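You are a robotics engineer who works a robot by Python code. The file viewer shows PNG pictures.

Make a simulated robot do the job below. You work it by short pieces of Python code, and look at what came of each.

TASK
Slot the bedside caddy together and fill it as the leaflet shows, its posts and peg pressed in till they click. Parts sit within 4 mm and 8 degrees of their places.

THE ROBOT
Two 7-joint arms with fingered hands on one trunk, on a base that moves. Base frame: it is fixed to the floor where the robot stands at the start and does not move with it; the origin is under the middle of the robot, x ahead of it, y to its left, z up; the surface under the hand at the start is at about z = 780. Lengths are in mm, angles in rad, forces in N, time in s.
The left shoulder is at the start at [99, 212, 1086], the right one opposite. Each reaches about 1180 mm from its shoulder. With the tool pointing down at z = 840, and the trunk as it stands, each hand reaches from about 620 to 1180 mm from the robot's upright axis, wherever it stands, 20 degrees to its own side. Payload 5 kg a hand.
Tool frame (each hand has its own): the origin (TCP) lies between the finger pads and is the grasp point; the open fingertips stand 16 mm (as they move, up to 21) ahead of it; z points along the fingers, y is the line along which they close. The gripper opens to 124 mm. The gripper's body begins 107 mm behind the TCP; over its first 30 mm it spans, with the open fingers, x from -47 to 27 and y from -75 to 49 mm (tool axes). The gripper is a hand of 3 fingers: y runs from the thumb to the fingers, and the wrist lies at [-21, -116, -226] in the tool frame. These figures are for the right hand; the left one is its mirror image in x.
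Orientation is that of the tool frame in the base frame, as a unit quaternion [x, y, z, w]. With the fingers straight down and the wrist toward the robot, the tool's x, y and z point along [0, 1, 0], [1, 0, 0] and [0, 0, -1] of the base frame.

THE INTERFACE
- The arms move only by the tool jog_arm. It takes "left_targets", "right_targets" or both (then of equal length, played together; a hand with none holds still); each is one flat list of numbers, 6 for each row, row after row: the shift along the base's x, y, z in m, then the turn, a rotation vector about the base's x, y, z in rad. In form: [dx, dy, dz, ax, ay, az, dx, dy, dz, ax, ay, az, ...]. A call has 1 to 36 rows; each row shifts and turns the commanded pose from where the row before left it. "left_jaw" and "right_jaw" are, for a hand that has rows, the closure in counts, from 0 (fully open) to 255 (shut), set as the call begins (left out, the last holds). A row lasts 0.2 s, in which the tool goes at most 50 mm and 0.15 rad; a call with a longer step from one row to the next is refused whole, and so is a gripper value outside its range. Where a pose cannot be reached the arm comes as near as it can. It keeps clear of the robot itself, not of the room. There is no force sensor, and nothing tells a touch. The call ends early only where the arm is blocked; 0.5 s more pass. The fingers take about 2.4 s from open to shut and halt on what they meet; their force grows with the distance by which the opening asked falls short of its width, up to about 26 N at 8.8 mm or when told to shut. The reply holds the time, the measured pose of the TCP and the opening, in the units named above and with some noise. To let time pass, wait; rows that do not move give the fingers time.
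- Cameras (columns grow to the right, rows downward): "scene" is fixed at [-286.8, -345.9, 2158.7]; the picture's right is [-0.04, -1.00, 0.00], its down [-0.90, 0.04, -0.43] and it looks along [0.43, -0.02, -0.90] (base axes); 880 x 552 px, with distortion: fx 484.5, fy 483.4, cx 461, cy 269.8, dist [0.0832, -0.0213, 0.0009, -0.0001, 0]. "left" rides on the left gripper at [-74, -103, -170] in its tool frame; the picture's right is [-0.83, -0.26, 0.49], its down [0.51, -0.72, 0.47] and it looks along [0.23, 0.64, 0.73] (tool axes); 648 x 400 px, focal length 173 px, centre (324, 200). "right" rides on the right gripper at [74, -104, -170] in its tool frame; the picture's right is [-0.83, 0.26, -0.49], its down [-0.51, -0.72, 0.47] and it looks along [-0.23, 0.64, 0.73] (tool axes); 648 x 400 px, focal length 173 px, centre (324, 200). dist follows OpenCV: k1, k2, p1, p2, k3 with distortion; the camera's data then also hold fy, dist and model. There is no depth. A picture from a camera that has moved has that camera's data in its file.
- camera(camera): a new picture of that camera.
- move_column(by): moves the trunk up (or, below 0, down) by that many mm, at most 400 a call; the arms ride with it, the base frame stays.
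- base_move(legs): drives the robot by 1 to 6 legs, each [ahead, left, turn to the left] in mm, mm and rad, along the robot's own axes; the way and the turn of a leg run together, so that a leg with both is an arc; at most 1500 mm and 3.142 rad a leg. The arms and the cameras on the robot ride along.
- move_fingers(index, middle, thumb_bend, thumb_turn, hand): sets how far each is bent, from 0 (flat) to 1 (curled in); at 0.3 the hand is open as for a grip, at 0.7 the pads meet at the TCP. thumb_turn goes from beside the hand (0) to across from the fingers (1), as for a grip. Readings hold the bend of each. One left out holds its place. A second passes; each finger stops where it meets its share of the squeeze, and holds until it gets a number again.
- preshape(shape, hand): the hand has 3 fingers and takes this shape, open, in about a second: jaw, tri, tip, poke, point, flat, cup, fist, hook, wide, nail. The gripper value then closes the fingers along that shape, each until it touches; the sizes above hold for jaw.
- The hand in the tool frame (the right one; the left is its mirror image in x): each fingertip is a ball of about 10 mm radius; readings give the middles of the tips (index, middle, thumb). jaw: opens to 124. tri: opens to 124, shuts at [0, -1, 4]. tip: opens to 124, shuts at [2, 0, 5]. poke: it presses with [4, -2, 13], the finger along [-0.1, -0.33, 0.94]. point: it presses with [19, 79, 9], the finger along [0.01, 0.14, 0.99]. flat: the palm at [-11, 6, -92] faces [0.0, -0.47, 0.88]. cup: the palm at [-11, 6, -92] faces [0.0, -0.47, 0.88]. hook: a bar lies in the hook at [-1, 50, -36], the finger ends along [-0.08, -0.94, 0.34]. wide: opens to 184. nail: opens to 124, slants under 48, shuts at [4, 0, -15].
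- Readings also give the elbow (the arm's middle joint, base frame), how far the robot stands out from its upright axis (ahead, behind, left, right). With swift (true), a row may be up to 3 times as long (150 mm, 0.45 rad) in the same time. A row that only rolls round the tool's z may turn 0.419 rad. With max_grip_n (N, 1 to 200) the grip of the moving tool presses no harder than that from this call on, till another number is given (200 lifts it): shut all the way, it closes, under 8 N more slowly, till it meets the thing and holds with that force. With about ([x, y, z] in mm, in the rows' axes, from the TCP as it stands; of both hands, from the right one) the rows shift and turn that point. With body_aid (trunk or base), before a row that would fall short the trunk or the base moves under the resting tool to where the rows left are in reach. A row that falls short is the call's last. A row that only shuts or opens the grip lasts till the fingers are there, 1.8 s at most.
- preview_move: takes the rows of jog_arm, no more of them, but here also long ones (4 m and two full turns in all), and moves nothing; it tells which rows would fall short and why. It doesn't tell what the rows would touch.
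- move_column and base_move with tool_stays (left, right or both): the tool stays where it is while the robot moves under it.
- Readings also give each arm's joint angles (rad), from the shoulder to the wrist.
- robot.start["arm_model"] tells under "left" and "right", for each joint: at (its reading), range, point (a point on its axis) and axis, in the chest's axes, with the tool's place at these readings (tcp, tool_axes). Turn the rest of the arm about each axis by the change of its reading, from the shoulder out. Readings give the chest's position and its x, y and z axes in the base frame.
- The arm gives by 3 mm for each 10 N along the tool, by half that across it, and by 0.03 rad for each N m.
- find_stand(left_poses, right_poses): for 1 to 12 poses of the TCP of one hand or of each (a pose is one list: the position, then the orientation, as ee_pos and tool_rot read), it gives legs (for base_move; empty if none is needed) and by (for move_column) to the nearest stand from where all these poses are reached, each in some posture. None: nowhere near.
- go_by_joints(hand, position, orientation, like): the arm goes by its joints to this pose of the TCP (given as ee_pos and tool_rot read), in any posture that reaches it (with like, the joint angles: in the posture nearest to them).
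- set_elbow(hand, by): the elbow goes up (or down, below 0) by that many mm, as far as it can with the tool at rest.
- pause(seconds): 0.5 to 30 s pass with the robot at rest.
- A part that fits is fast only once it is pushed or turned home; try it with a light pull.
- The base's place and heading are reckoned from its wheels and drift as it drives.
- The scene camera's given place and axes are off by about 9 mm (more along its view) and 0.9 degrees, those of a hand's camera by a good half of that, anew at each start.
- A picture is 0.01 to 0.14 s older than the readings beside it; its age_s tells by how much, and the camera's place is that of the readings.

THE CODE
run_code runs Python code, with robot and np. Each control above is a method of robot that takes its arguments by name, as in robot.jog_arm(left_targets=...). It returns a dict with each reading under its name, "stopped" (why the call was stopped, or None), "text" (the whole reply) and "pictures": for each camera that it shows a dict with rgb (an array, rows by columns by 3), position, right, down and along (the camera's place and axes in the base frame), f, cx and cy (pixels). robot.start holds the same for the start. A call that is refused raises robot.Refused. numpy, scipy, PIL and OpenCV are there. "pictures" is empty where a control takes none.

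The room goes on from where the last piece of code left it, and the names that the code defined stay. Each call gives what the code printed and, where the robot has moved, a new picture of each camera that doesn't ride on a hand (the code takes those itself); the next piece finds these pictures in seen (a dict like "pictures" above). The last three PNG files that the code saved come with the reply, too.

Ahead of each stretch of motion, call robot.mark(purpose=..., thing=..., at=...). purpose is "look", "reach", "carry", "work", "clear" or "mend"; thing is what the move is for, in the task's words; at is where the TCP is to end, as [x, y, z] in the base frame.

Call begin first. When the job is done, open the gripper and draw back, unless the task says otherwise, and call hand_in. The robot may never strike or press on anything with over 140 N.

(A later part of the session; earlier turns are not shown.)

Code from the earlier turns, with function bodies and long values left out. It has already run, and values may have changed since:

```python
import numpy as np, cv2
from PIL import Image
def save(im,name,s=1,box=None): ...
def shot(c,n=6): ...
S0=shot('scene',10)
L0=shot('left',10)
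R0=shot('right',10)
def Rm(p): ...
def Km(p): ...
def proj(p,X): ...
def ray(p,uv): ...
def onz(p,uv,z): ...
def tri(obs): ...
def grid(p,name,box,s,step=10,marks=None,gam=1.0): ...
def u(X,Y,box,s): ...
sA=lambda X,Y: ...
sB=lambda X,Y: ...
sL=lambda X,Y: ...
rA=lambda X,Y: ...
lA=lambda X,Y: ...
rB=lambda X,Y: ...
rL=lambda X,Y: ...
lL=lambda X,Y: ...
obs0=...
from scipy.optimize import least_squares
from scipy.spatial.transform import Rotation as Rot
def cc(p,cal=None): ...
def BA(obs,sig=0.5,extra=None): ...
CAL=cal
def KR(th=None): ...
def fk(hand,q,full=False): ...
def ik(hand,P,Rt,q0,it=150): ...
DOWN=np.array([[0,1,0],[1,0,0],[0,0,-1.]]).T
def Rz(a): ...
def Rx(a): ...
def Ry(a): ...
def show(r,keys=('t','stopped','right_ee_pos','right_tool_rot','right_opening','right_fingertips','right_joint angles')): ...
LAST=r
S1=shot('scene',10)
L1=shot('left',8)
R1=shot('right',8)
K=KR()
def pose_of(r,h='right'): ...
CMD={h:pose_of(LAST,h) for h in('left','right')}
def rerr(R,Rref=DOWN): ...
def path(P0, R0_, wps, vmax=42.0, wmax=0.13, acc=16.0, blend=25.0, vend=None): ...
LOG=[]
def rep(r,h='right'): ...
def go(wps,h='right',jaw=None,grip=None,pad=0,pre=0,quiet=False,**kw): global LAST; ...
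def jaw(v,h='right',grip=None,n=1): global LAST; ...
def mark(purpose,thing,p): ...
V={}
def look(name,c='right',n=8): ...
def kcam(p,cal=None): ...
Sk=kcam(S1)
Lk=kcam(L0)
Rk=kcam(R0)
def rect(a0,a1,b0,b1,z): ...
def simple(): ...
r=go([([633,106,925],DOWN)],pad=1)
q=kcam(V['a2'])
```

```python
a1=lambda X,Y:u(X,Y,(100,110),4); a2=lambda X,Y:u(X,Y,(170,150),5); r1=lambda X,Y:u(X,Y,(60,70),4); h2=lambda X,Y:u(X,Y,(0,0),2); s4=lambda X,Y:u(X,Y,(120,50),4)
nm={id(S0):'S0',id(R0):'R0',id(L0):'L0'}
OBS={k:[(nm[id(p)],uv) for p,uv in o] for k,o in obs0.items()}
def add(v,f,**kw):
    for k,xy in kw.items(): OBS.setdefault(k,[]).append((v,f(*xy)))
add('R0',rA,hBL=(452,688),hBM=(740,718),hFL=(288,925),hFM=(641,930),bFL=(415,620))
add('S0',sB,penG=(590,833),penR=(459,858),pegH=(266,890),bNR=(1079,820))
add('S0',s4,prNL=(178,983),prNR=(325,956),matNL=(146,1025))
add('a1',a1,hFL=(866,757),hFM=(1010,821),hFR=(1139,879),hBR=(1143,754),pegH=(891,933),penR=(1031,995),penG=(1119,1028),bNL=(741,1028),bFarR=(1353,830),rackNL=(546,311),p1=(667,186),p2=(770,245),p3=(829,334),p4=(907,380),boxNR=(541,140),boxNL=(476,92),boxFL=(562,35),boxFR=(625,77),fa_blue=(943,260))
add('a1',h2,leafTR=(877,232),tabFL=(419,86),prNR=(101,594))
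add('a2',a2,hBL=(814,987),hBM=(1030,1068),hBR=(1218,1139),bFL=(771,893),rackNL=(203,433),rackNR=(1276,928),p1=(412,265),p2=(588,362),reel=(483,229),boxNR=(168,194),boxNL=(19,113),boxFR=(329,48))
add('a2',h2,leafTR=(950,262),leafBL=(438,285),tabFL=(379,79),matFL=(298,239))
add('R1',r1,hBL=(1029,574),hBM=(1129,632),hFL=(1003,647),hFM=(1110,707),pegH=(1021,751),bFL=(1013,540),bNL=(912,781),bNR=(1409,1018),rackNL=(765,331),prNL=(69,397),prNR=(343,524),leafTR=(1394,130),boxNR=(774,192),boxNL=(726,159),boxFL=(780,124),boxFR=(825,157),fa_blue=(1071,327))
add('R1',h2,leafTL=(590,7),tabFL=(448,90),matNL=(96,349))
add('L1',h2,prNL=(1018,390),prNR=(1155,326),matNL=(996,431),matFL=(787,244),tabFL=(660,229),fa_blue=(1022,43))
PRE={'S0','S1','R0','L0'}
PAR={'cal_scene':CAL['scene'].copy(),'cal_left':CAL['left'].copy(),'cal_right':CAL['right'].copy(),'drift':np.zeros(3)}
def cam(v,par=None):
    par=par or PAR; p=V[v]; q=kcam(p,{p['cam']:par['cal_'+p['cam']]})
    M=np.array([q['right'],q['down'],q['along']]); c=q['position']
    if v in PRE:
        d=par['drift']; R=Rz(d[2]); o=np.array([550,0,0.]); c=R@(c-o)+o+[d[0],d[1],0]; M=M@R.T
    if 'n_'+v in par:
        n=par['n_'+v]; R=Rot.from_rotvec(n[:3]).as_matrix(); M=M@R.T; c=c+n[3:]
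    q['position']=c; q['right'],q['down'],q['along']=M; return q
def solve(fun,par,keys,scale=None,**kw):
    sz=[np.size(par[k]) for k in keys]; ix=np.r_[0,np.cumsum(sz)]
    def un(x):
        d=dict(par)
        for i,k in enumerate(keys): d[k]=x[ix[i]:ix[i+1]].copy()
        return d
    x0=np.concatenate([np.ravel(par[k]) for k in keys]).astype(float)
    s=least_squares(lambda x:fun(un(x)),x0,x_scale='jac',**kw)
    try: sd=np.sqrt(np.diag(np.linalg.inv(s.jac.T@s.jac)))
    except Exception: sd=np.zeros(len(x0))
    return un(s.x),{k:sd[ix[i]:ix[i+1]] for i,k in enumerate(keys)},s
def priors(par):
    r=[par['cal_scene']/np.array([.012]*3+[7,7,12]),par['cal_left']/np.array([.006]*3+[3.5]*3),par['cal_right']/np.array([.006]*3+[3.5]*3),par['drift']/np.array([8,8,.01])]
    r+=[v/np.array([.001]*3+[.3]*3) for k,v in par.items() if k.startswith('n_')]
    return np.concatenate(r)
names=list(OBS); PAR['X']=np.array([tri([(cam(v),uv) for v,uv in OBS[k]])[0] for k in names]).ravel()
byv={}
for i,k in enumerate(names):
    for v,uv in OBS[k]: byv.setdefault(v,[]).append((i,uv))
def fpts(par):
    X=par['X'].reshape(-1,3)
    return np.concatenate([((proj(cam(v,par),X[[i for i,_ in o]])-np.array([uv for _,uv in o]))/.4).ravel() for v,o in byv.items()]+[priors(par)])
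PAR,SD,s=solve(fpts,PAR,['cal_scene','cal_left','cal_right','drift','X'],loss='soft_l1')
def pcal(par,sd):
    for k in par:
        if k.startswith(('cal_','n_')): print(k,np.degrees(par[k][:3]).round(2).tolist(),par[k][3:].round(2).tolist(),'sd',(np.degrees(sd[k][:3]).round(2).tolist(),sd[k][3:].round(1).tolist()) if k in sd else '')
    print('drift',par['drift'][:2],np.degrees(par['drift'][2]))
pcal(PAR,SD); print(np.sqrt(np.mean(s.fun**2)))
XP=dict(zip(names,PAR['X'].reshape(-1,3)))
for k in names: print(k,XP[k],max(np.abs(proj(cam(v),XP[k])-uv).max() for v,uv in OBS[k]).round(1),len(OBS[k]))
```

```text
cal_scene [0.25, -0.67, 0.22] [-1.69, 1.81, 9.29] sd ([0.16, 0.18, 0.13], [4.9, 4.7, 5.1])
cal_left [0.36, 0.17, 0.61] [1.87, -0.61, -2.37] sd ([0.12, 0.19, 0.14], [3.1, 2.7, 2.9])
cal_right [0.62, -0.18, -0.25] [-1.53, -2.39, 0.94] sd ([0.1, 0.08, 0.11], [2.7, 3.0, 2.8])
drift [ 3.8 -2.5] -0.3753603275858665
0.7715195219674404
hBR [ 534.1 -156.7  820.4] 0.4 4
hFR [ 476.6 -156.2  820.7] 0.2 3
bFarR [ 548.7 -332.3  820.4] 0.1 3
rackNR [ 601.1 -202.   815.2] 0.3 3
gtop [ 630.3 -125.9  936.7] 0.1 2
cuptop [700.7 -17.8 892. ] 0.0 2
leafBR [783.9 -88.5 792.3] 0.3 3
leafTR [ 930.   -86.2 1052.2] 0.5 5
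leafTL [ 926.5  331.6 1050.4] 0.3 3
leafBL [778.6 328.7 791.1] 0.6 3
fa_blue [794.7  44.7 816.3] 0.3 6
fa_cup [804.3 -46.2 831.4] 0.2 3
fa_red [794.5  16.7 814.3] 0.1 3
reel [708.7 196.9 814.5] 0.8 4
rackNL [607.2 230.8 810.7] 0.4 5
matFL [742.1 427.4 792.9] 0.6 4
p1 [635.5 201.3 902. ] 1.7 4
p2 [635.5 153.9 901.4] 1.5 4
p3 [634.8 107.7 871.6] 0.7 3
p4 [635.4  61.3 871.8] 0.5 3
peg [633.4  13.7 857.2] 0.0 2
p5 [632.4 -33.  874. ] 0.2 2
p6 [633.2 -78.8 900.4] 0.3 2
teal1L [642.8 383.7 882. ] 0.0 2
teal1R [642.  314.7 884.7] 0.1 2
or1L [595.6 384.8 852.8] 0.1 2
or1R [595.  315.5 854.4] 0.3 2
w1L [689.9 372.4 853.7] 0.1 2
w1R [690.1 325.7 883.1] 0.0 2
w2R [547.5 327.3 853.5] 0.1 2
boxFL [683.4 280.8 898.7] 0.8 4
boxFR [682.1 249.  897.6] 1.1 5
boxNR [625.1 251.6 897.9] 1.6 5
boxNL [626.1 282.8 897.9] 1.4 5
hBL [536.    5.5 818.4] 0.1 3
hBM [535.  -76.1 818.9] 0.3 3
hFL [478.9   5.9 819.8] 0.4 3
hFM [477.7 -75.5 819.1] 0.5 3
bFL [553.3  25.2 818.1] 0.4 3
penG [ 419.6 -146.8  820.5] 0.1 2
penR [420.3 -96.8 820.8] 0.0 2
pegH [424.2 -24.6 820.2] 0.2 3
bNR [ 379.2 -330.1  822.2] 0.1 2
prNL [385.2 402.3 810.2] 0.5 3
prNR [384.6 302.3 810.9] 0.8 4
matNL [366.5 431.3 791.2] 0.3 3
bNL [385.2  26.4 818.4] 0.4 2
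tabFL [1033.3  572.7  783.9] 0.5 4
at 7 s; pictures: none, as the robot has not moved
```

```python
from scipy.ndimage import map_coordinates, gaussian_filter1d
def place(pose,pts):  # pose a,b,z,yaw
    return np.asarray(pts,float)@Rz(pose[3]).T+pose[:3]
def rect0(a0,a1,b0,b1,z=0): return np.array([[a0,b0,z],[a1,b0,z],[a1,b1,z],[a0,b1,z]],float)
PAR.update(board=np.array([506.3,-75.7,819.5,-.01]),bdim=np.array([-123.,46,-256,101]),grid=np.array([57.5,81.,10.]),hx=np.array([-83.,52,-86.4,-20,-86.4,-70]),hs=np.array([9.]),
  rack=np.array([634.,14,812,-.009]),rdim=np.array([29.,217]),prack=np.array([548.,351,811,-.009]),pdim=np.array([164.,50]),mat=np.array([552.,29,792,-.009]),mdim=np.array([187.,400]),ring=np.array([-41.,-187,45]))
def holes(par):
    g=par['grid']; H={}
    for n,sa in(('B',1),('F',-1)):
        for m,sb in(('L',1),('M',0),('R',-1)): H[n+m]=np.array([sa*g[0]/2,sb*g[1],0])
    hx=par['hx']; H['peg']=np.array([hx[0],hx[1],0]); H['red']=np.array([hx[2],hx[3],0]); H['green']=np.array([hx[4],hx[5],0]); return H
def edges(par):
    E={}
    def poly(n,Q,pol):
        for i in range(4): E[f'{n}{i}']=(Q[i],Q[(i+1)%4],pol)   # 0 right side,1 far,2 left,3 near ; pol +1: inside brighter
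    poly('board',place(par['board'],rect0(*par['bdim'])),1)
    for k,c in holes(par).items():
        if k in('red','green'): continue
        w=par['grid'][2]/2; poly('h'+k,place(par['board'],c+rect0(-w,w,-w,w)),-1)
    for n,d,pol in(('rack','rdim',1),('prack','pdim',1),('mat','mdim',-1)):
        a,b=par[d]; poly(n,place(par[n],rect0(-a,a,-b,b)),pol)
    return E
HANDPOLY=np.array([[648,180],[600,195],[520,160],[460,155],[410,138],[385,139],[368,150],[328,185],[324,215],[330,228],[343,232],[340,250],[312,252],[308,275],[297,305],[303,325],[345,318],[372,298],[432,256],[460,298],[515,335],[540,400],[648,400]],float)
HANDTIP=np.array([[648,180],[600,195],[520,160],[460,155],[410,138],[385,139],[368,150],[345,180],[325,212],[318,230],[312,252],[308,275],[320,288],[372,298],[432,256],[460,298],[515,335],[540,400],[648,400]],float)
def handmask(v):
    p=V[v]; m=np.zeros(p['rgb'].shape[:2],np.uint8)
    if p['cam']=='scene': return m
    Q=(HANDPOLY if v in('R0','R1','L0','L1') else HANDTIP).copy()
    if p['cam']=='left': Q[:,0]=647-Q[:,0]
    cv2.fillPoly(m,[Q.astype(np.int32)],1); return m
def gray(v,w=(.6,.4,0)): return V[v]['rgb'].astype(float)@np.array(w)
def sample_edge(img,mask,q,A,B,pol,w=2.5,step=2.,trim=1.5,mg=6):
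    n=int(np.linalg.norm(B-A)/0.5); t=np.linspace(0,1,n); Xs=A+t[:,None]*(B-A)
    ok=(Xs-q['position'])@q['along']>30
    if ok.sum()<3: return np.zeros(0),np.zeros((0,2))
    t=t[ok]; uv=proj(q,Xs[ok]); sl=np.r_[0,np.cumsum(np.linalg.norm(np.diff(uv,axis=0),axis=1))]
    if sl[-1]<2*trim+.2: return np.zeros(0),np.zeros((0,2))
    ss=np.linspace(trim,sl[-1]-trim,max(2,int((sl[-1]-2*trim)/step)+1)); tt=np.interp(ss,sl,t)
    c=proj(q,A+tt[:,None]*(B-A)); d=proj(q,A+(tt[:,None]+1e-3)*(B-A))-c; d/=np.linalg.norm(d,axis=1)[:,None]
    nn=np.c_[d[:,1],-d[:,0]]   # inward for polygons that run counter-clockwise seen from above
    H,W=img.shape; ok=(c[:,0]>4)&(c[:,0]<W-5)&(c[:,1]>4)&(c[:,1]<H-5); tt,c,d,nn=tt[ok],c[ok],d[ok],nn[ok]
    ok=mask[c[:,1].astype(int),c[:,0].astype(int)]==0; tt,c,d,nn=tt[ok],c[ok],d[ok],nn[ok]
    if len(tt)==0: return np.zeros(0),np.zeros((0,2))
    o=np.arange(-w-1,w+1.01,.1); pr=0
    for e in(-.7,0,.7):
        Q=c[:,None]+o[None,:,None]*nn[:,None]+e*d[:,None]; pr=pr+map_coordinates(img,[Q[...,1],Q[...,0]],order=3,mode='nearest',prefilter=False)/3
    g=gaussian_filter1d(pr,3,axis=1,order=1)*10; g=g*pol if pol else np.abs(g)
    i=g[:,10:-10].argmax(1)+10; gm=g[np.arange(len(i)),i]; ok=(gm>mg)&(i>10)&(i<len(o)-11)
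    y0,y2=g[np.arange(len(i)),i-1],g[np.arange(len(i)),i+1]; off=o[i]+.1*.5*(y0-y2)/np.minimum(y0-2*gm+y2,-1e-9)
    return tt[ok],(c+off[:,None]*nn)[ok]
def measure(views,par,w=2.5,ef=edges,skip=lambda v,k:False):
    M={}; E=ef(par)
    for v in views:
        q=cam(v,par); img=gray(v); m=handmask(v); rows=[]
        for k,(A,B,pol) in E.items():
            if skip(v,k): continue
            small=k[0]=='h'
            t,uv=sample_edge(img,m,q,A,B,pol,w=min(w,1.5) if small else w,step=1.5 if small else 4,trim=1.3 if small else 3)
            rows+=[(k,a,b) for a,b in zip(t,uv)]
        if rows: M[v]=([r[0] for r in rows],np.array([r[1] for r in rows]),np.array([r[2] for r in rows]))
    return M
def eres(M,par,ef=edges):
    E=ef(par); out={}
    for v,(ks,t,uv) in M.items():
        q=cam(v,par); A=np.array([E[k][0] for k in ks]);B=np.array([E[k][1] for k in ks])
        c=proj(q,A+t[:,None]*(B-A)); d=proj(q,A+(t[:,None]+1e-3)*(B-A))-c; d/=np.linalg.norm(d,axis=1)[:,None]
        out[v]=(uv-c)[:,0]*d[:,1]-(uv-c)[:,1]*d[:,0]
    return out
LINK={'hBL':'BL','hBM':'BM','hBR':'BR','hFL':'FL','hFM':'FM','hFR':'FR','pegH':'peg','penR':'red','penG':'green'}
def flink(par):
    X=dict(zip(names,par['X'].reshape(-1,3))); H=holes(par); E=edges(par)
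    r=[(X[k]-place(par['board'],H[h]))/.1 for k,h in LINK.items()]
    for k,e in dict(bNR='board0',bFarR='board1',bFL='board2',bNL='board3',rackNR='rack0',rackNL='rack3',prNR='prack0',prNL='prack3',matFL='mat2',matNL='mat3').items(): r.append((X[k]-E[e][0])/.3)
    return np.concatenate(r)
P0=dict(PAR)
weak=lambda par:np.concatenate([(par[k]-P0[k])/20 for k in('rdim','pdim','mdim','grid','bdim')]+[(par[k][3:]-par['rack'][3])/.004 for k in('prack','mat')])
GK=['cal_scene','cal_left','cal_right','drift','X','board','bdim','grid','hx','rack','rdim','prack','pdim','mat','mdim']
PAR,SD,s=solve(lambda p:np.r_[fpts(p),flink(p),weak(p)],PAR,GK,loss='soft_l1',max_nfev=30)
pcal(PAR,SD)
for k in GK[5:]: print(k,PAR[k].round(3).tolist())
for v,n in(('a2','r.png'),('a1','r2.png')):
    q=cam(v); grid(V[v],n,(100,110,480,400),4,20,[proj(q,np.array(e[:2])) for e in edges(PAR).values()],gam=.7)
```

```text
cal_scene [0.27, -0.59, 0.13] [0.27, 2.78, 7.99] sd ([0.16, 0.17, 0.12], [4.7, 4.8, 4.9])
cal_left [0.38, 0.21, 0.54] [0.97, -0.63, -2.6] sd ([0.11, 0.18, 0.13], [2.8, 2.7, 3.1])
cal_right [0.57, -0.07, -0.37] [-1.69, -2.05, 1.4] sd ([0.1, 0.07, 0.09], [2.7, 2.8, 2.9])
drift [ 3.5 -3. ] -0.35600780156129075
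board [506.361, -75.091, 818.077, -0.013]
bdim [-122.687, 45.771, -257.181, 101.287]
grid [57.388, 81.411, 10.0]
hx [-82.63, 49.757, -85.719, -22.95, -85.868, -72.867]
rack [633.243, 13.988, 811.55, -0.012]
rdim [29.0, 217.058]
prack [549.068, 351.472, 810.559, -0.011]
pdim [164.0, 50.077]
mat [550.493, 30.44, 791.795, -0.01]
mdim [188.015, 400.0]
at 7 s; pictures: r.png, r2.png
```

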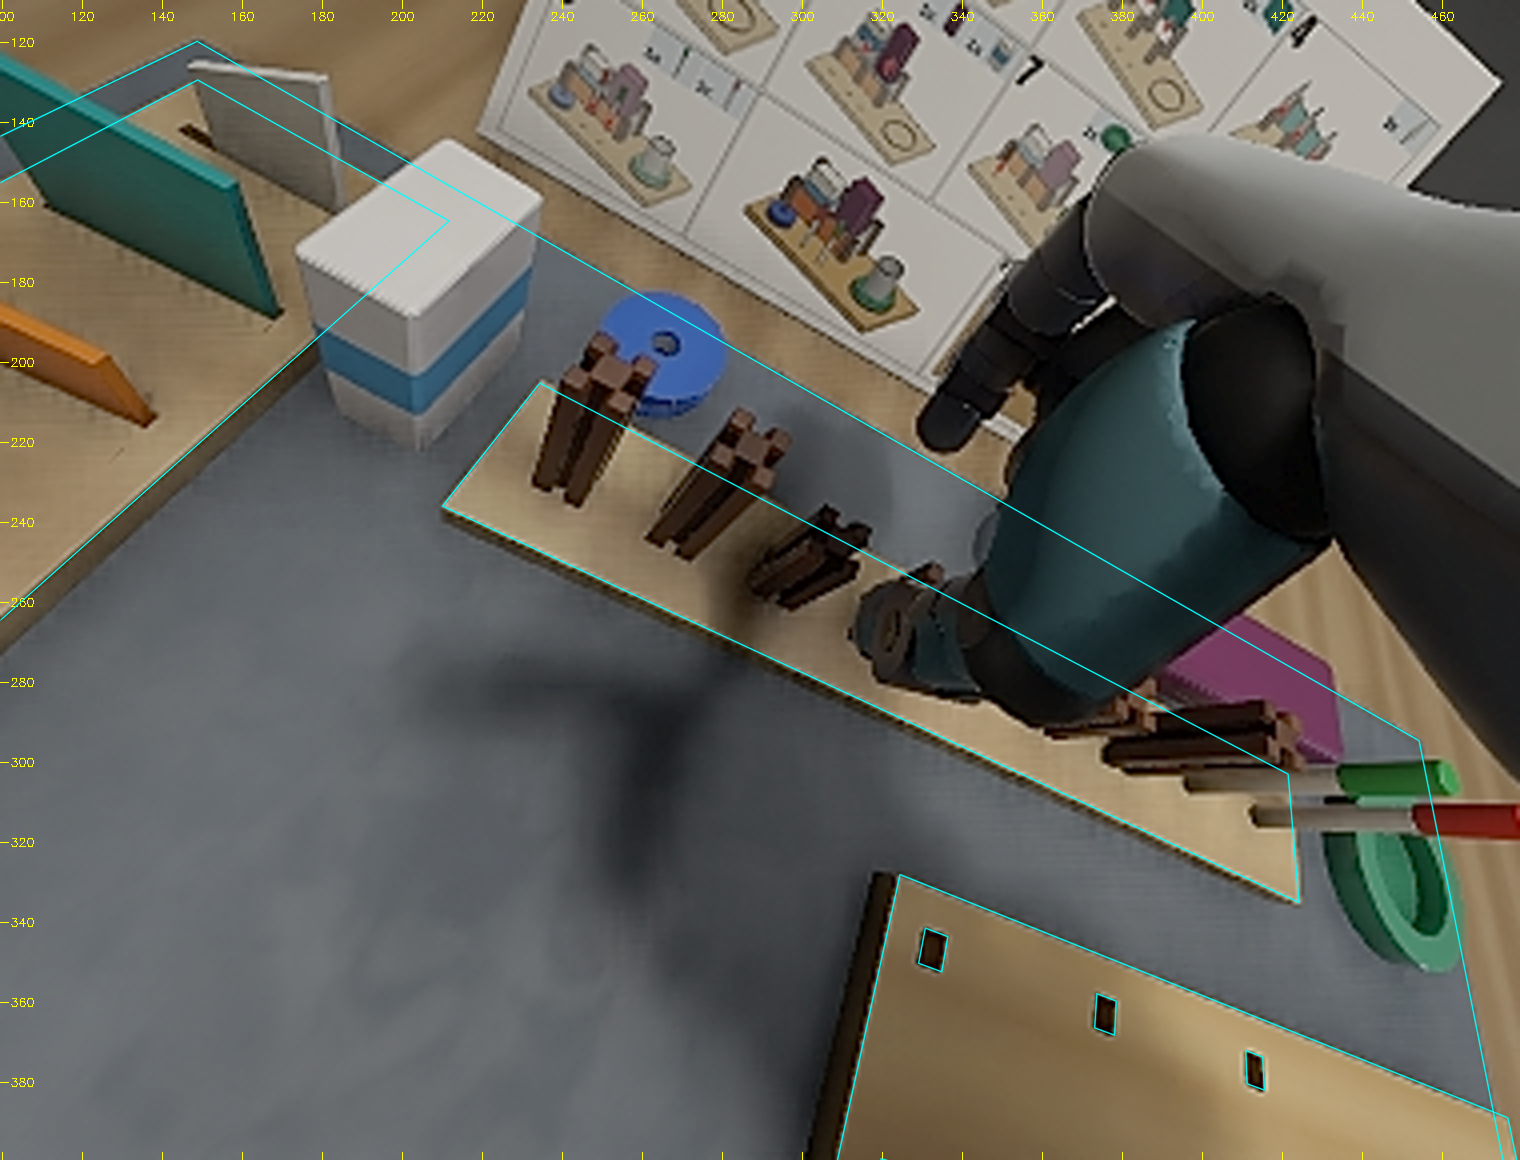

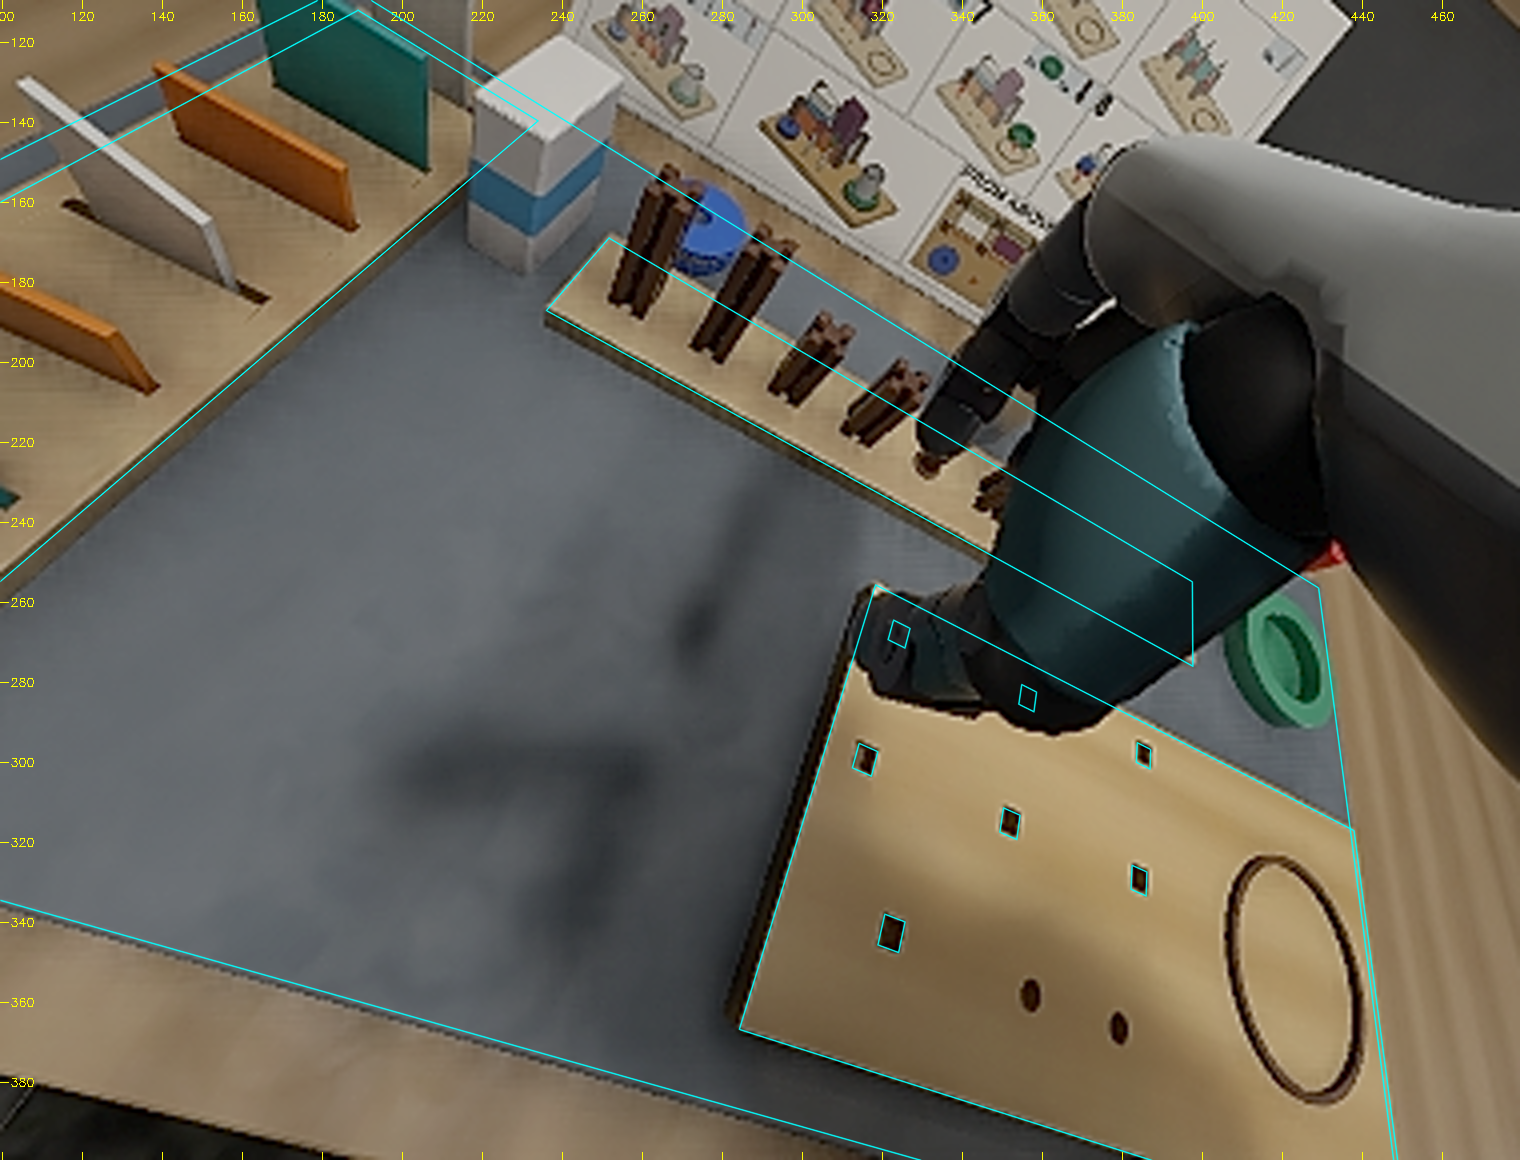

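```python
VIEWS=['R0','L0','S0','R1','L1','S1','a1','a2']
PAR['rdim']=np.array([27.,217]); PAR['rack'][0]-=2; PAR['pdim'][0]=163; PAR['prack'][0]-=1
for v in ['R0','L0','R1','L1','a1','a2']: PAR['n_'+v]=np.zeros(6)
def allres(par,M,sig=.35): return np.concatenate([r/sig for r in eres(M,par).values()])
for w in(2.5,1.5):
    M=measure(VIEWS,PAR,w)
    keys=GK+[k for k in PAR if k.startswith('n_')]
    PAR,SD,s=solve(lambda p:np.r_[fpts(p)*.5,flink(p),weak(p),allres(p,M),priors(p)*.87],PAR,keys,loss='cauchy',f_scale=1.5,max_nfev=15)
pcal(PAR,SD)
for k in GK[5:]: print(k,PAR[k].round(3).tolist())
for v,r in eres(M,PAR).items():
    ks=np.array(M[v][0]); print(v,len(r),round(np.median(np.abs(r))*1.48,2),{k:round(float(np.median(r[ks==k])),2) for k in sorted(set(ks)) if k[0]!='h'})
```

```text
cal_scene [0.84, -0.34, -0.04] [5.71, -7.11, 10.05] sd ([0.06, 0.09, 0.11], [3.6, 3.1, 4.2])
cal_left [0.57, -0.09, 0.28] [-0.69, 0.51, -2.66] sd ([0.1, 0.12, 0.1], [2.5, 2.6, 2.8])
cal_right [0.8, 0.24, -0.49] [-2.36, 0.5, 0.67] sd ([0.07, 0.06, 0.09], [2.7, 2.5, 2.7])
n_R0 [-0.01, -0.01, -0.02] [0.09, 0.13, -0.75] sd ([0.04, 0.05, 0.05], [0.3, 0.3, 0.4])
n_L0 [0.03, 0.05, -0.01] [-0.11, -0.14, 0.54] sd ([0.05, 0.07, 0.05], [0.3, 0.3, 0.7])
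n_R1 [0.04, -0.03, -0.05] [-0.04, 0.03, 0.41] sd ([0.04, 0.05, 0.04], [0.3, 0.3, 0.4])
n_L1 [-0.02, -0.06, 0.03] [0.06, 0.15, -0.26] sd ([0.05, 0.07, 0.05], [0.3, 0.3, 0.4])
n_a1 [-0.04, 0.03, 0.01] [-0.42, -0.19, -0.24] sd ([0.04, 0.05, 0.04], [0.4, 0.2, 0.3])
n_a2 [0.0, -0.03, 0.05] [0.38, 0.08, 0.65] sd ([0.04, 0.05, 0.04], [0.5, 0.3, 0.4])
drift [ 3.5 -4.3] -0.3070345853204471
board [502.333, -74.527, 815.948, -0.014]
bdim [-123.625, 45.922, -256.614, 101.603]
grid [57.84, 81.613, 10.608]
hx [-83.651, 49.539, -86.656, -23.396, -86.697, -73.223]
rack [627.835, 15.201, 811.026, -0.014]
rdim [28.062, 216.701]
prack [545.125, 352.489, 811.201, -0.015]
pdim [164.611, 49.992]
mat [545.338, 34.081, 790.738, -0.015]
mdim [190.438, 399.747]
R0 389 0.13 {np.str_('board0'): -0.01, np.str_('board1'): -0.0, np.str_('board2'): -0.03, np.str_('mat0'): 0.1, np.str_('mat1'): -0.03, np.str_('rack0'): 0.01, np.str_('rack1'): 1.43, np.str_('rack3'): 0.0}
L0 238 0.13 {np.str_('mat1'): 0.01, np.str_('mat2'): 0.25, np.str_('prack0'): 0.03, np.str_('prack1'): -0.05, np.str_('prack2'): -0.16, np.str_('rack1'): 1.89, np.str_('rack2'): -0.1, np.str_('rack3'): 0.01}
S0 293 0.24 {np.str_('board0'): -0.1, np.str_('board1'): -0.07, np.str_('board2'): 0.15, np.str_('board3'): 0.24, np.str_('mat0'): 0.18, np.str_('mat1'): 0.04, np.str_('mat2'): 0.11, np.str_('mat3'): -0.25, np.str_('prack0'): 0.0, np.str_('prack1'): 0.03, np.str_('prack2'): -0.07, np.str_('rack0'): -0.01, np.str_('rack1'): -1.01, np.str_('rack2'): -0.04, np.str_('rack3'): 0.02}
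R1 342 0.14 {np.str_('board0'): 0.43, np.str_('board1'): 0.03, np.str_('board2'): -0.1, np.str_('board3'): -0.01, np.str_('mat0'): -0.38, np.str_('mat1'): -0.04, np.str_('mat2'): -0.04, np.str_('mat3'): -0.04, np.str_('prack0'): -0.08, np.str_('prack1'): 0.22, np.str_('prack2'): 0.07, np.str_('prack3'): 0.2, np.str_('rack1'): -0.86, np.str_('rack2'): -0.07, np.str_('rack3'): -0.06}
L1 220 0.11 {np.str_('mat1'): -0.24, np.str_('mat2'): -0.09, np.str_('mat3'): -0.03, np.str_('prack0'): -0.17, np.str_('prack1'): -0.08, np.str_('prack2'): -0.01, np.str_('prack3'): 0.07, np.str_('rack1'): 0.64, np.str_('rack2'): -0.14, np.str_('rack3'): -0.01}
S1 287 0.24 {np.str_('board0'): -0.09, np.str_('board1'): -0.02, np.str_('board2'): 0.34, np.str_('board3'): 0.15, np.str_('mat0'): 0.26, np.str_('mat1'): 0.08, np.str_('mat2'): 0.08, np.str_('mat3'): -0.22, np.str_('prack0'): -0.03, np.str_('prack1'): 0.01, np.str_('prack2'): -0.06, np.str_('prack3'): 0.44, np.str_('rack0'): 0.02, np.str_('rack1'): -0.99, np.str_('rack2'): -0.03, np.str_('rack3'): 0.02}
a1 424 0.15 {np.str_('board0'): -0.0, np.str_('board1'): 0.16, np.str_('board2'): 0.06, np.str_('board3'): -0.09, np.str_('mat0'): -0.09, np.str_('mat1'): 0.01, np.str_('mat2'): -0.01, np.str_('mat3'): 0.11, np.str_('prack0'): 0.04, np.str_('prack1'): 0.31, np.str_('prack2'): 0.09, np.str_('prack3'): -0.38, np.str_('rack1'): -1.19, np.str_('rack2'): -0.02, np.str_('rack3'): -0.02}
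a2 363 0.12 {np.str_('board0'): 0.33, np.str_('board1'): -0.0, np.str_('board2'): 0.04, np.str_('mat0'): -0.3, np.str_('mat1'): 0.03, np.str_('mat2'): -0.11, np.str_('prack0'): 0.01, np.str_('prack1'): 0.22, np.str_('prack2'): 0.09, np.str_('rack0'): -0.0, np.str_('rack1'): 0.65, np.str_('rack2'): 0.07, np.str_('rack3'): 0.0}
at 7 s; pictures: none, as the robot has not moved
```

```python
near=PAR['rack'][0]-PAR['rdim'][0]; PAR['rdim'][0]=26; PAR['rack'][0]=near+26
PAR['rdim'][0]=30; PAR['rack'][0]=near+30
for v in ['R0','L0','a1','a2','R1']:
    q=cam(v); E=edges(PAR); t,uv=sample_edge(gray(v),handmask(v),q,*E['rack1'],w=4,step=4)
    Xs=onz(q,uv,PAR['rack'][2]); loc=(Xs-PAR['rack'][:3])@Rz(PAR['rack'][3]); print(v,np.round(np.percentile(loc[:,0]+30,[10,30,50,70,90]),1))
# nominal mount from the readings
Ms=[];Ts=[]
for v,rd in[('R0',robot.start),('a1',V['a1']['reading']),('a2',V['a2']['reading'])]:
    Rt=Rot.from_quat(rd['right_tool_rot']).as_matrix(); Ms.append(Rm(V[v])@Rt); Ts.append(Rt.T@(V[v]['position']-rd['right_ee_pos'])); print(Ts[-1],Ms[-1].round(4).tolist())
grid(V['a2'],'r.png',(300,190,370,290),12,10,gam=.55)
```

```text
R0 [58.6 59.9 60.  60.1 60.4]
L0 [60.3 60.4 60.5 60.5 60.6]
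a1 [59.4 59.7 59.9 60.1 60.1]
a2 [55.2 59.7 60.  60.1 60.3]
R1 [58.  59.8 59.9 60.  60.4]
[  73.  -104.  -170.1] [[-0.83, 0.2615, -0.4927], [-0.5075, -0.7206, 0.4724], [-0.2315, 0.6421, 0.7308]]
[  73.2 -102.9 -171.1] [[-0.8309, 0.2622, -0.4908], [-0.5066, -0.7213, 0.4723], [-0.2301, 0.6411, 0.7321]]
[  73.1 -104.6 -170. ] [[-0.8305, 0.2625, -0.4913], [-0.5067, -0.7223, 0.4707], [-0.2313, 0.6399, 0.7329]]
at 7 s; pictures: r.png
```

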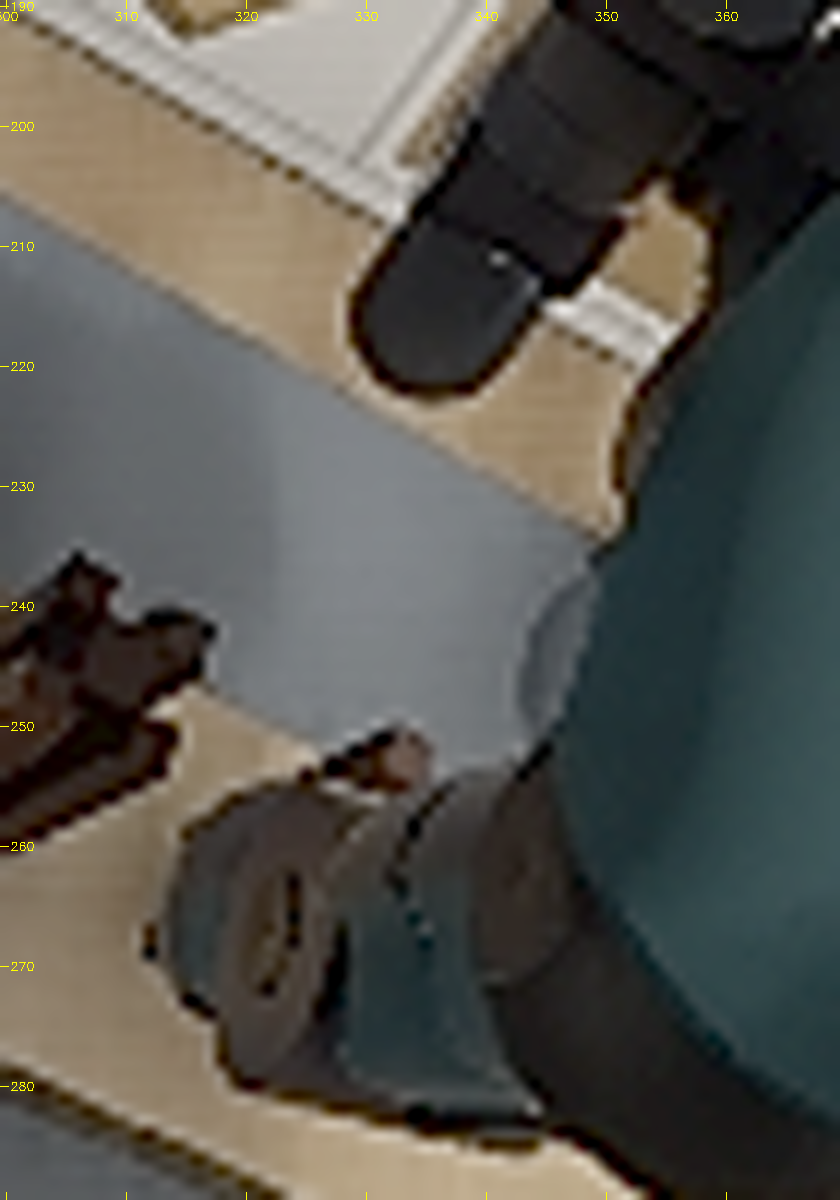

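```python
def ortho(M): u_,s_,vt=np.linalg.svd(M); return u_@vt
MOUNT={'right':(ortho(np.mean(Ms,0)),np.array([73.5,-103.9,-170.3]))}
MOUNT['left']=(np.diag([-1,1,1])@MOUNT['right'][0]@np.diag([-1,1,1]),MOUNT['right'][1]*[-1,1,1])
def tool(v,par=None):
    p=V[v]; Mm,T=MOUNT[p['cam']]; Rt=K.T@Rm(p).T@Mm; c=K.T@p['position']
    par=par or PAR
    if 'n_'+v in par: n=par['n_'+v]; Rt=Rot.from_rotvec(n[:3]).as_matrix()@Rt; c=c+n[3:]
    return c-Rt@T,Rt
def tproj(v,pt,par=None):
    P_,Rt=tool(v,par); return proj(cam(v,par),P_+np.asarray(pt,float)@Rt.T)
def tipres(p): return (tproj('a2',[.9,31.8,4.9],p)-np.array([335.6,215.7]))/.8
def refit(views,ws=(1.5,),extra=None,keys2=()):
    global PAR,SD,M
    for w in ws:
        M=measure(views,PAR,w,skip=lambda v,k:k in('mat2','mat3') or (k=='mat0' and v[0]=='S'))
        keys=GK+[k for k in PAR if k.startswith('n_')]+list(keys2)
        PAR,SD,s=solve(lambda p:np.r_[fpts(p)*.5,flink(p),weak(p),allres(p,M),priors(p)*.87,tipres(p),extra(p) if extra else []],PAR,keys,loss='cauchy',f_scale=1.5,max_nfev=12)
    pcal(PAR,SD)
    for k in GK[5:]: print(k,PAR[k].round(3).tolist())
print(tipres(PAR)*.8)
refit(VIEWS,(1.5,1.2)); print(tipres(PAR)*.8)
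for v,r in eres(M,PAR).items():
    ks=np.array(M[v][0]); print(v,len(r),round(np.median(np.abs(r))*1.48,2),{str(k):round(float(np.median(r[ks==k])),2) for k in sorted(set(ks)) if k[0]!='h'})
XP=dict(zip(names,PAR['X'].reshape(-1,3)))
for k in('p1','p2','p3','p4','peg','p5','p6','tabFL','cuptop','gtop','reel'): print(k,XP[k])
```

```text
[-1.7 -2.5]
cal_scene [0.36, -0.51, -0.01] [-1.66, 3.2, 11.97] sd ([0.07, 0.11, 0.11], [3.3, 2.4, 3.9])
cal_left [0.59, 0.03, 0.37] [-1.05, -0.17, -0.9] sd ([0.09, 0.12, 0.1], [1.9, 1.4, 2.3])
cal_right [0.61, 0.1, -0.48] [-4.8, -1.79, 1.2] sd ([0.07, 0.06, 0.09], [1.1, 1.1, 2.5])
n_R0 [-0.04, 0.01, -0.01] [0.14, -0.06, -0.34] sd ([0.05, 0.05, 0.05], [0.3, 0.3, 0.3])
n_L0 [0.01, 0.04, -0.04] [-0.13, 0.05, 0.03] sd ([0.05, 0.06, 0.06], [0.3, 0.3, 0.3])
n_R1 [0.04, -0.0, -0.04] [-0.06, 0.06, 0.28] sd ([0.04, 0.04, 0.04], [0.3, 0.3, 0.3])
n_L1 [-0.01, -0.04, 0.05] [0.14, -0.02, -0.02] sd ([0.05, 0.06, 0.06], [0.3, 0.3, 0.3])
n_a1 [-0.01, 0.01, 0.0] [-0.58, -0.19, -0.31] sd ([0.04, 0.04, 0.04], [0.4, 0.2, 0.3])
n_a2 [0.02, -0.01, 0.04] [0.26, 0.14, 1.05] sd ([0.04, 0.04, 0.04], [0.4, 0.3, 0.4])
drift [ 2.8 -2.5] -0.34723392193029085
board [504.836, -71.144, 816.448, -0.014]
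bdim [-123.397, 45.835, -256.276, 101.356]
grid [57.683, 81.419, 10.577]
hx [-83.482, 49.577, -86.372, -23.053, -86.476, -72.771]
rack [632.117, 18.362, 811.767, -0.014]
rdim [30.075, 216.367]
prack [547.044, 354.664, 812.174, -0.013]
pdim [164.149, 49.759]
mat [548.343, 36.255, 793.366, -0.014]
mdim [188.592, 396.97]
[-0.3 -0.1]
R0 439 0.13 {'board0': -0.04, 'board1': 0.01, 'board2': 0.0, 'mat0': 0.14, 'mat1': -0.05, 'rack0': 0.03, 'rack1': 0.02, 'rack3': 0.02}
L0 244 0.07 {'mat1': 0.01, 'prack0': -0.0, 'prack1': 0.01, 'prack2': -0.01, 'rack1': -0.01, 'rack2': -0.07, 'rack3': 0.01}
S0 219 0.14 {'board0': -0.0, 'board1': -0.03, 'board2': 0.04, 'board3': -0.07, 'mat1': 0.03, 'prack0': -0.05, 'prack1': -0.02, 'prack2': -0.02, 'rack0': 0.06, 'rack1': -0.05, 'rack2': -0.11, 'rack3': -0.04}
R1 210 0.1 {'board0': 0.24, 'board1': -0.07, 'board2': -0.05, 'board3': -0.0, 'mat0': -0.16, 'mat1': 0.08, 'prack0': -0.02, 'prack1': 0.06, 'prack2': -0.01, 'prack3': -0.0, 'rack1': -0.08, 'rack2': -0.11, 'rack3': 0.03}
L1 147 0.1 {'mat1': 0.04, 'prack0': -0.1, 'prack1': 0.0, 'prack2': -0.05, 'prack3': -0.01, 'rack1': -0.32, 'rack2': -0.07, 'rack3': -0.05}
S1 189 0.14 {'board0': 0.01, 'board1': -0.01, 'board2': 0.24, 'board3': -0.23, 'mat1': 0.05, 'prack0': -0.05, 'prack1': -0.03, 'prack2': -0.02, 'prack3': -0.01, 'rack0': 0.13, 'rack1': -0.06, 'rack2': -0.11, 'rack3': -0.02}
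a1 311 0.1 {'board0': -0.06, 'board1': 0.04, 'board2': -0.0, 'board3': 0.02, 'mat0': 0.05, 'mat1': 0.07, 'prack0': 0.04, 'prack1': 0.01, 'prack2': 0.04, 'prack3': 0.02, 'rack1': 0.0, 'rack2': -0.03, 'rack3': 0.04}
a2 332 0.1 {'board0': 0.15, 'board1': 0.01, 'board2': 0.02, 'mat0': 0.01, 'mat1': 0.05, 'prack0': 0.02, 'prack1': 0.05, 'prack2': 0.02, 'rack0': -0.06, 'rack1': 0.06, 'rack2': 0.07, 'rack3': 0.01}
p1 [634.  204.9 901.4]
p2 [633.8 157.6 900.7]
p3 [633.1 111.8 870. ]
p4 [633.7  65.4 869.7]
peg [631.9  17.9 855.2]
p5 [631.2 -28.7 871.1]
p6 [632.3 -74.7 896.3]
tabFL [1030.1  576.1  784.7]
cuptop [699.2 -13.9 889.8]
gtop [ 629.6 -122.3  932.1]
reel [706.8 200.8 814.1]
at 7 s; pictures: none, as the robot has not moved
```

```python
from scipy.ndimage import gaussian_filter, binary_dilation, binary_erosion
def box(x0,x1,y0,y1,z0,z1):
    return (np.array([[1,0,0],[-1,0,0],[0,1,0],[0,-1,0],[0,0,1],[0,0,-1]],float),np.array([x1,-x0,y1,-y0,z1,-z0],float),np.arange(6))
def cyl(r,z0,z1,n=16,r1=None,c=(0,0)):
    a=np.arange(n)*2*np.pi/n; r1=r if r1 is None else r1; k=(r1-r)/(z1-z0)
    N=np.c_[np.cos(a),np.sin(a),-k*np.ones(n)]; d=(r-k*z0)*(1-(np.pi/n)**2/6)+N[:,0]*c[0]+N[:,1]*c[1]
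    return (np.r_[N,[[0,0,1],[0,0,-1]]],np.r_[d+np.zeros(n),z1,-z0],np.r_[np.arange(n)*8//n,8,9])
def cast(prims,o,d):
    best=np.full(len(d),np.inf,np.float32); fid=np.zeros(len(d),np.int16); base=1
    for N,off,ids in prims:
        den=d@N.T.astype(np.float32); num=(off-N@o).astype(np.float32); den[den==0]=1e-9
        t=num/den; te=np.where(den<0,t,-np.inf); i=te.argmax(1); te=te[np.arange(len(d)),i]; tx=np.where(den>0,t,np.inf).min(1)
        h=(te<tx)&(te<best)&(te>0); best[h]=te[h]; fid[h]=base+ids[i[h]]; base+=ids.max()+1
    return fid,best
def P6(x): return np.array(x[:3],float),Rot.from_rotvec(x[3:6]).as_matrix()
PSF={'right':(.55,.6),'left':(.85,0),'scene':(.7,0)}
class Win:
    def __init__(s,v,prims,pos,R,ext,mask=None,ss=4,pad=5,q=None):
        s.v=v; s.q=q or cam(v); img=V[v]['rgb']; H,W=img.shape[:2]
        C=np.array([[x,y,z] for x in ext[0] for y in ext[1] for z in ext[2]],float)@R.T+pos; uv=proj(s.q,C)
        x0,y0=np.maximum(np.floor(uv.min(0))-pad,0).astype(int); x1,y1=np.minimum(np.ceil(uv.max(0))+pad+1,[W,H]).astype(int)
        s.box=(x0,y0,x1,y1); s.h,s.w,s.ss=y1-y0,x1-x0,ss; s.I=img[y0:y1,x0:x1].astype(np.float32)
        gx,gy=np.meshgrid(x0-.5+(np.arange(s.w*ss)+.5)/ss,y0-.5+(np.arange(s.h*ss)+.5)/ss)
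        rs=np.random.RandomState(0); gx=gx+rs.uniform(-.5,.5,gx.shape)/ss; gy=gy+rs.uniform(-.5,.5,gy.shape)/ss
        s.d=ray(s.q,np.c_[gx.ravel(),gy.ravel()]).astype(np.float32); s.sel=None
        s.ok=np.ones((s.h,s.w),bool) if mask is None else mask[y0:y1,x0:x1]==0
        s.psf=PSF[V[v]['cam']]
    def ids(s,prims,pos,R):
        f=np.zeros(len(s.d),np.int16); sel=slice(None) if s.sel is None else s.sel
        f[sel]=cast(prims,R.T@(s.q['position']-pos),s.d[sel]@R.astype(np.float32))[0]; return f.reshape(s.h*s.ss,s.w*s.ss)
    def down(s,a): return cv2.resize(a.astype(np.float32),(s.w,s.h),interpolation=cv2.INTER_AREA)
    def blur(s,a):
        a=cv2.GaussianBlur(a,(0,0),s.psf[0])
        return a+s.psf[1]*(a-cv2.GaussianBlur(a,(0,0),1.0)) if s.psf[1] else a
    def prep(s,prims,pos,R):
        s.sel=None; f=s.ids(prims,pos,R); al=s.down(f>0)
        m=binary_dilation(al>0,iterations=2); s.use=m&s.ok
        s.sel=np.flatnonzero(np.kron(binary_dilation(m),np.ones((s.ss,s.ss),bool)))
        s.B=cv2.inpaint(s.I.astype(np.uint8),(m|~s.ok).astype(np.uint8),2,cv2.INPAINT_NS).astype(np.float32)
        ks=[k for k in np.unique(f) if k]; A=np.stack([s.blur(s.down(f==k)) for k in ks],-1)
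        y=s.I-s.blur(s.down(f==0))[...,None]*s.B; Au=A[s.use]; yu=y[s.use]; w=np.ones(len(Au)); m0=np.median(s.I[(al>.9)&s.ok],0) if ((al>.9)&s.ok).any() else np.zeros(3)
        for it in range(3):
            c=np.linalg.solve((Au*w[:,None]).T@Au+.3*np.eye(len(ks)),(Au*w[:,None]).T@yu+.3*m0); e=np.linalg.norm(yu-Au@c,axis=1); w=1/(1+(e/25)**2)
        s.col=np.tile(m0,(400,1)).astype(np.float32); s.col[ks]=c; s.col[0]=0; s.wt=np.sqrt(w)
    def render(s,prims,pos,R):
        f=s.ids(prims,pos,R); return s.blur(s.down(s.col[f]))+s.blur(s.down(f==0))[...,None]*s.B
    def res(s,prims,pos,R): return ((s.render(prims,pos,R)-s.I)[s.use]*s.wt[:,None]).ravel()/30
def fitobj(fun,x0,step,wins,prior=None,iters=6):
    # fun(x,view) -> prims,pos,R ; prior=(mean,sd)
    x=np.array(x0,float); step=np.array(step,float); free=np.flatnonzero(step)
    for it in range(iters):
        for w in wins: w.prep(*fun(x,w.v))
        F=lambda y:np.concatenate([w.res(*fun(y,w.v)) for w in wins]+([(y-prior[0])/prior[1]] if prior else []))
        r=F(x); J=np.stack([(F(x+np.eye(len(x))[i]*step[i])-F(x-np.eye(len(x))[i]*step[i]))/2 for i in free],1)
        Hh=J.T@J; d=-np.linalg.solve(Hh+.05*np.eye(len(free)),J.T@r)*1.3; d*=min(1,4/max(abs(d).max(),1e-9)); x[free]+=d*step[free]
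        if abs(d).max()<.08: break
    sd=np.zeros(len(x)); sd[free]=np.sqrt(np.diag(np.linalg.inv(Hh+1e-6*np.eye(len(free)))))*step[free]
    return x,sd
def panel_img(wins,fun,x,name='f.png',s=8):
    T=[]
    for w in wins:
        w.prep(*fun(x,w.v)); pr=w.render(*fun(x,w.v)); g=lambda a:cv2.resize((255*(np.clip(a,0,255)/255)**.6).astype(np.uint8),None,fx=s,fy=s,interpolation=cv2.INTER_CUBIC)
        a=g(w.I); w.sel=None; f=cv2.resize(w.ids(*fun(x,w.v)).astype(np.uint8),(a.shape[1],a.shape[0]),interpolation=cv2.INTER_NEAREST)
        f=cv2.medianBlur(f,5); e=(f!=np.roll(f,1,0))|(f!=np.roll(f,1,1)); b=a.copy(); b[e]=(0,255,255)
        pr[~w.ok]*=.5
        T.append(np.vstack([a,b,g(pr)]))
    Hm=max(t.shape[0] for t in T); Image.fromarray(np.hstack([np.pad(t,((0,Hm-t.shape[0]),(0,6),(0,0))) for t in T])).save(name)
def post(H,W=11.3,g=4.,c=5.5,ten=0):
    P_=[box(-c,c,-c,c,0,H)]+[box(*sorted((sx*g,sx*W)),*sorted((sy*g,sy*W)),0,H) for sx in(1,-1) for sy in(1,-1)]
    if ten: P_.append(box(-5,5,-5,5,-ten,0))
    return P_
YAW=-.014; ZR=PAR['rack'][2]
def fpost(x,v): return (post(*x[6:10]),)+P6(x)
RES={}
for k,vs,H in[('p3',['R0','a1','a2'],59),('p4',['R0','a1','R1'],59),('p2',['a1','a2','R1'],89),('p5',['R0','S1'],59),('p6',['R0','a2'],89)]:
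    x=np.r_[XP[k][:2],ZR,0,0,YAW,H,11.3,4,5.5]
    wins=[Win(v,*fpost(x,v),ext=[(-12,12),(-12,12),(0,H)],mask=handmask(v)) for v in vs]
    x,sd=fitobj(fpost,x,[.4,.4,0,.008,.008,.03,.5,.3,.3,.3],wins,iters=8); RES[k]=x
    print(k,x[:3].round(2).tolist(),np.degrees(x[3:6]),x[6:].round(2).tolist(),'sd',sd.round(2).tolist())
    if k in('p3','p4','p2'): panel_img(wins,fpost,x,k+'.png',6)
```

```text
p3 [633.24, 111.33, 811.77] [ 0.1 -0.  -1.7] [59.83, 9.89, 2.93, 4.99] sd [0.08, 0.11, 0.0, 0.0, 0.0, 0.01, 0.19, 0.04, 0.09, 0.11]
p4 [632.65, 64.81, 811.77] [ 0.1 -0.  -1.9] [59.69, 9.87, 3.03, 4.92] sd [0.1, 0.1, 0.0, 0.0, 0.0, 0.01, 0.22, 0.04, 0.09, 0.12]
p2 [633.81, 158.29, 811.77] [ 0.4 -0.1 -0.5] [89.76, 9.82, 3.27, 4.97] sd [0.16, 0.1, 0.0, 0.0, 0.0, 0.01, 0.33, 0.05, 0.11, 0.14]
p5 [631.29, -28.82, 811.77] [ 0.1 -0.3 -0.5] [60.59, 9.8, 3.15, 4.74] sd [0.16, 0.14, 0.0, 0.0, 0.01, 0.01, 0.72, 0.06, 0.11, 0.13]
p6 [630.62, -75.42, 811.77] [ 0.1 -0.1  1. ] [89.8, 9.92, 3.45, 4.9] sd [0.11, 0.12, 0.0, 0.0, 0.0, 0.01, 0.15, 0.05, 0.11, 0.12]
at 7 s; pictures: p3.png, p4.png, p2.png
```

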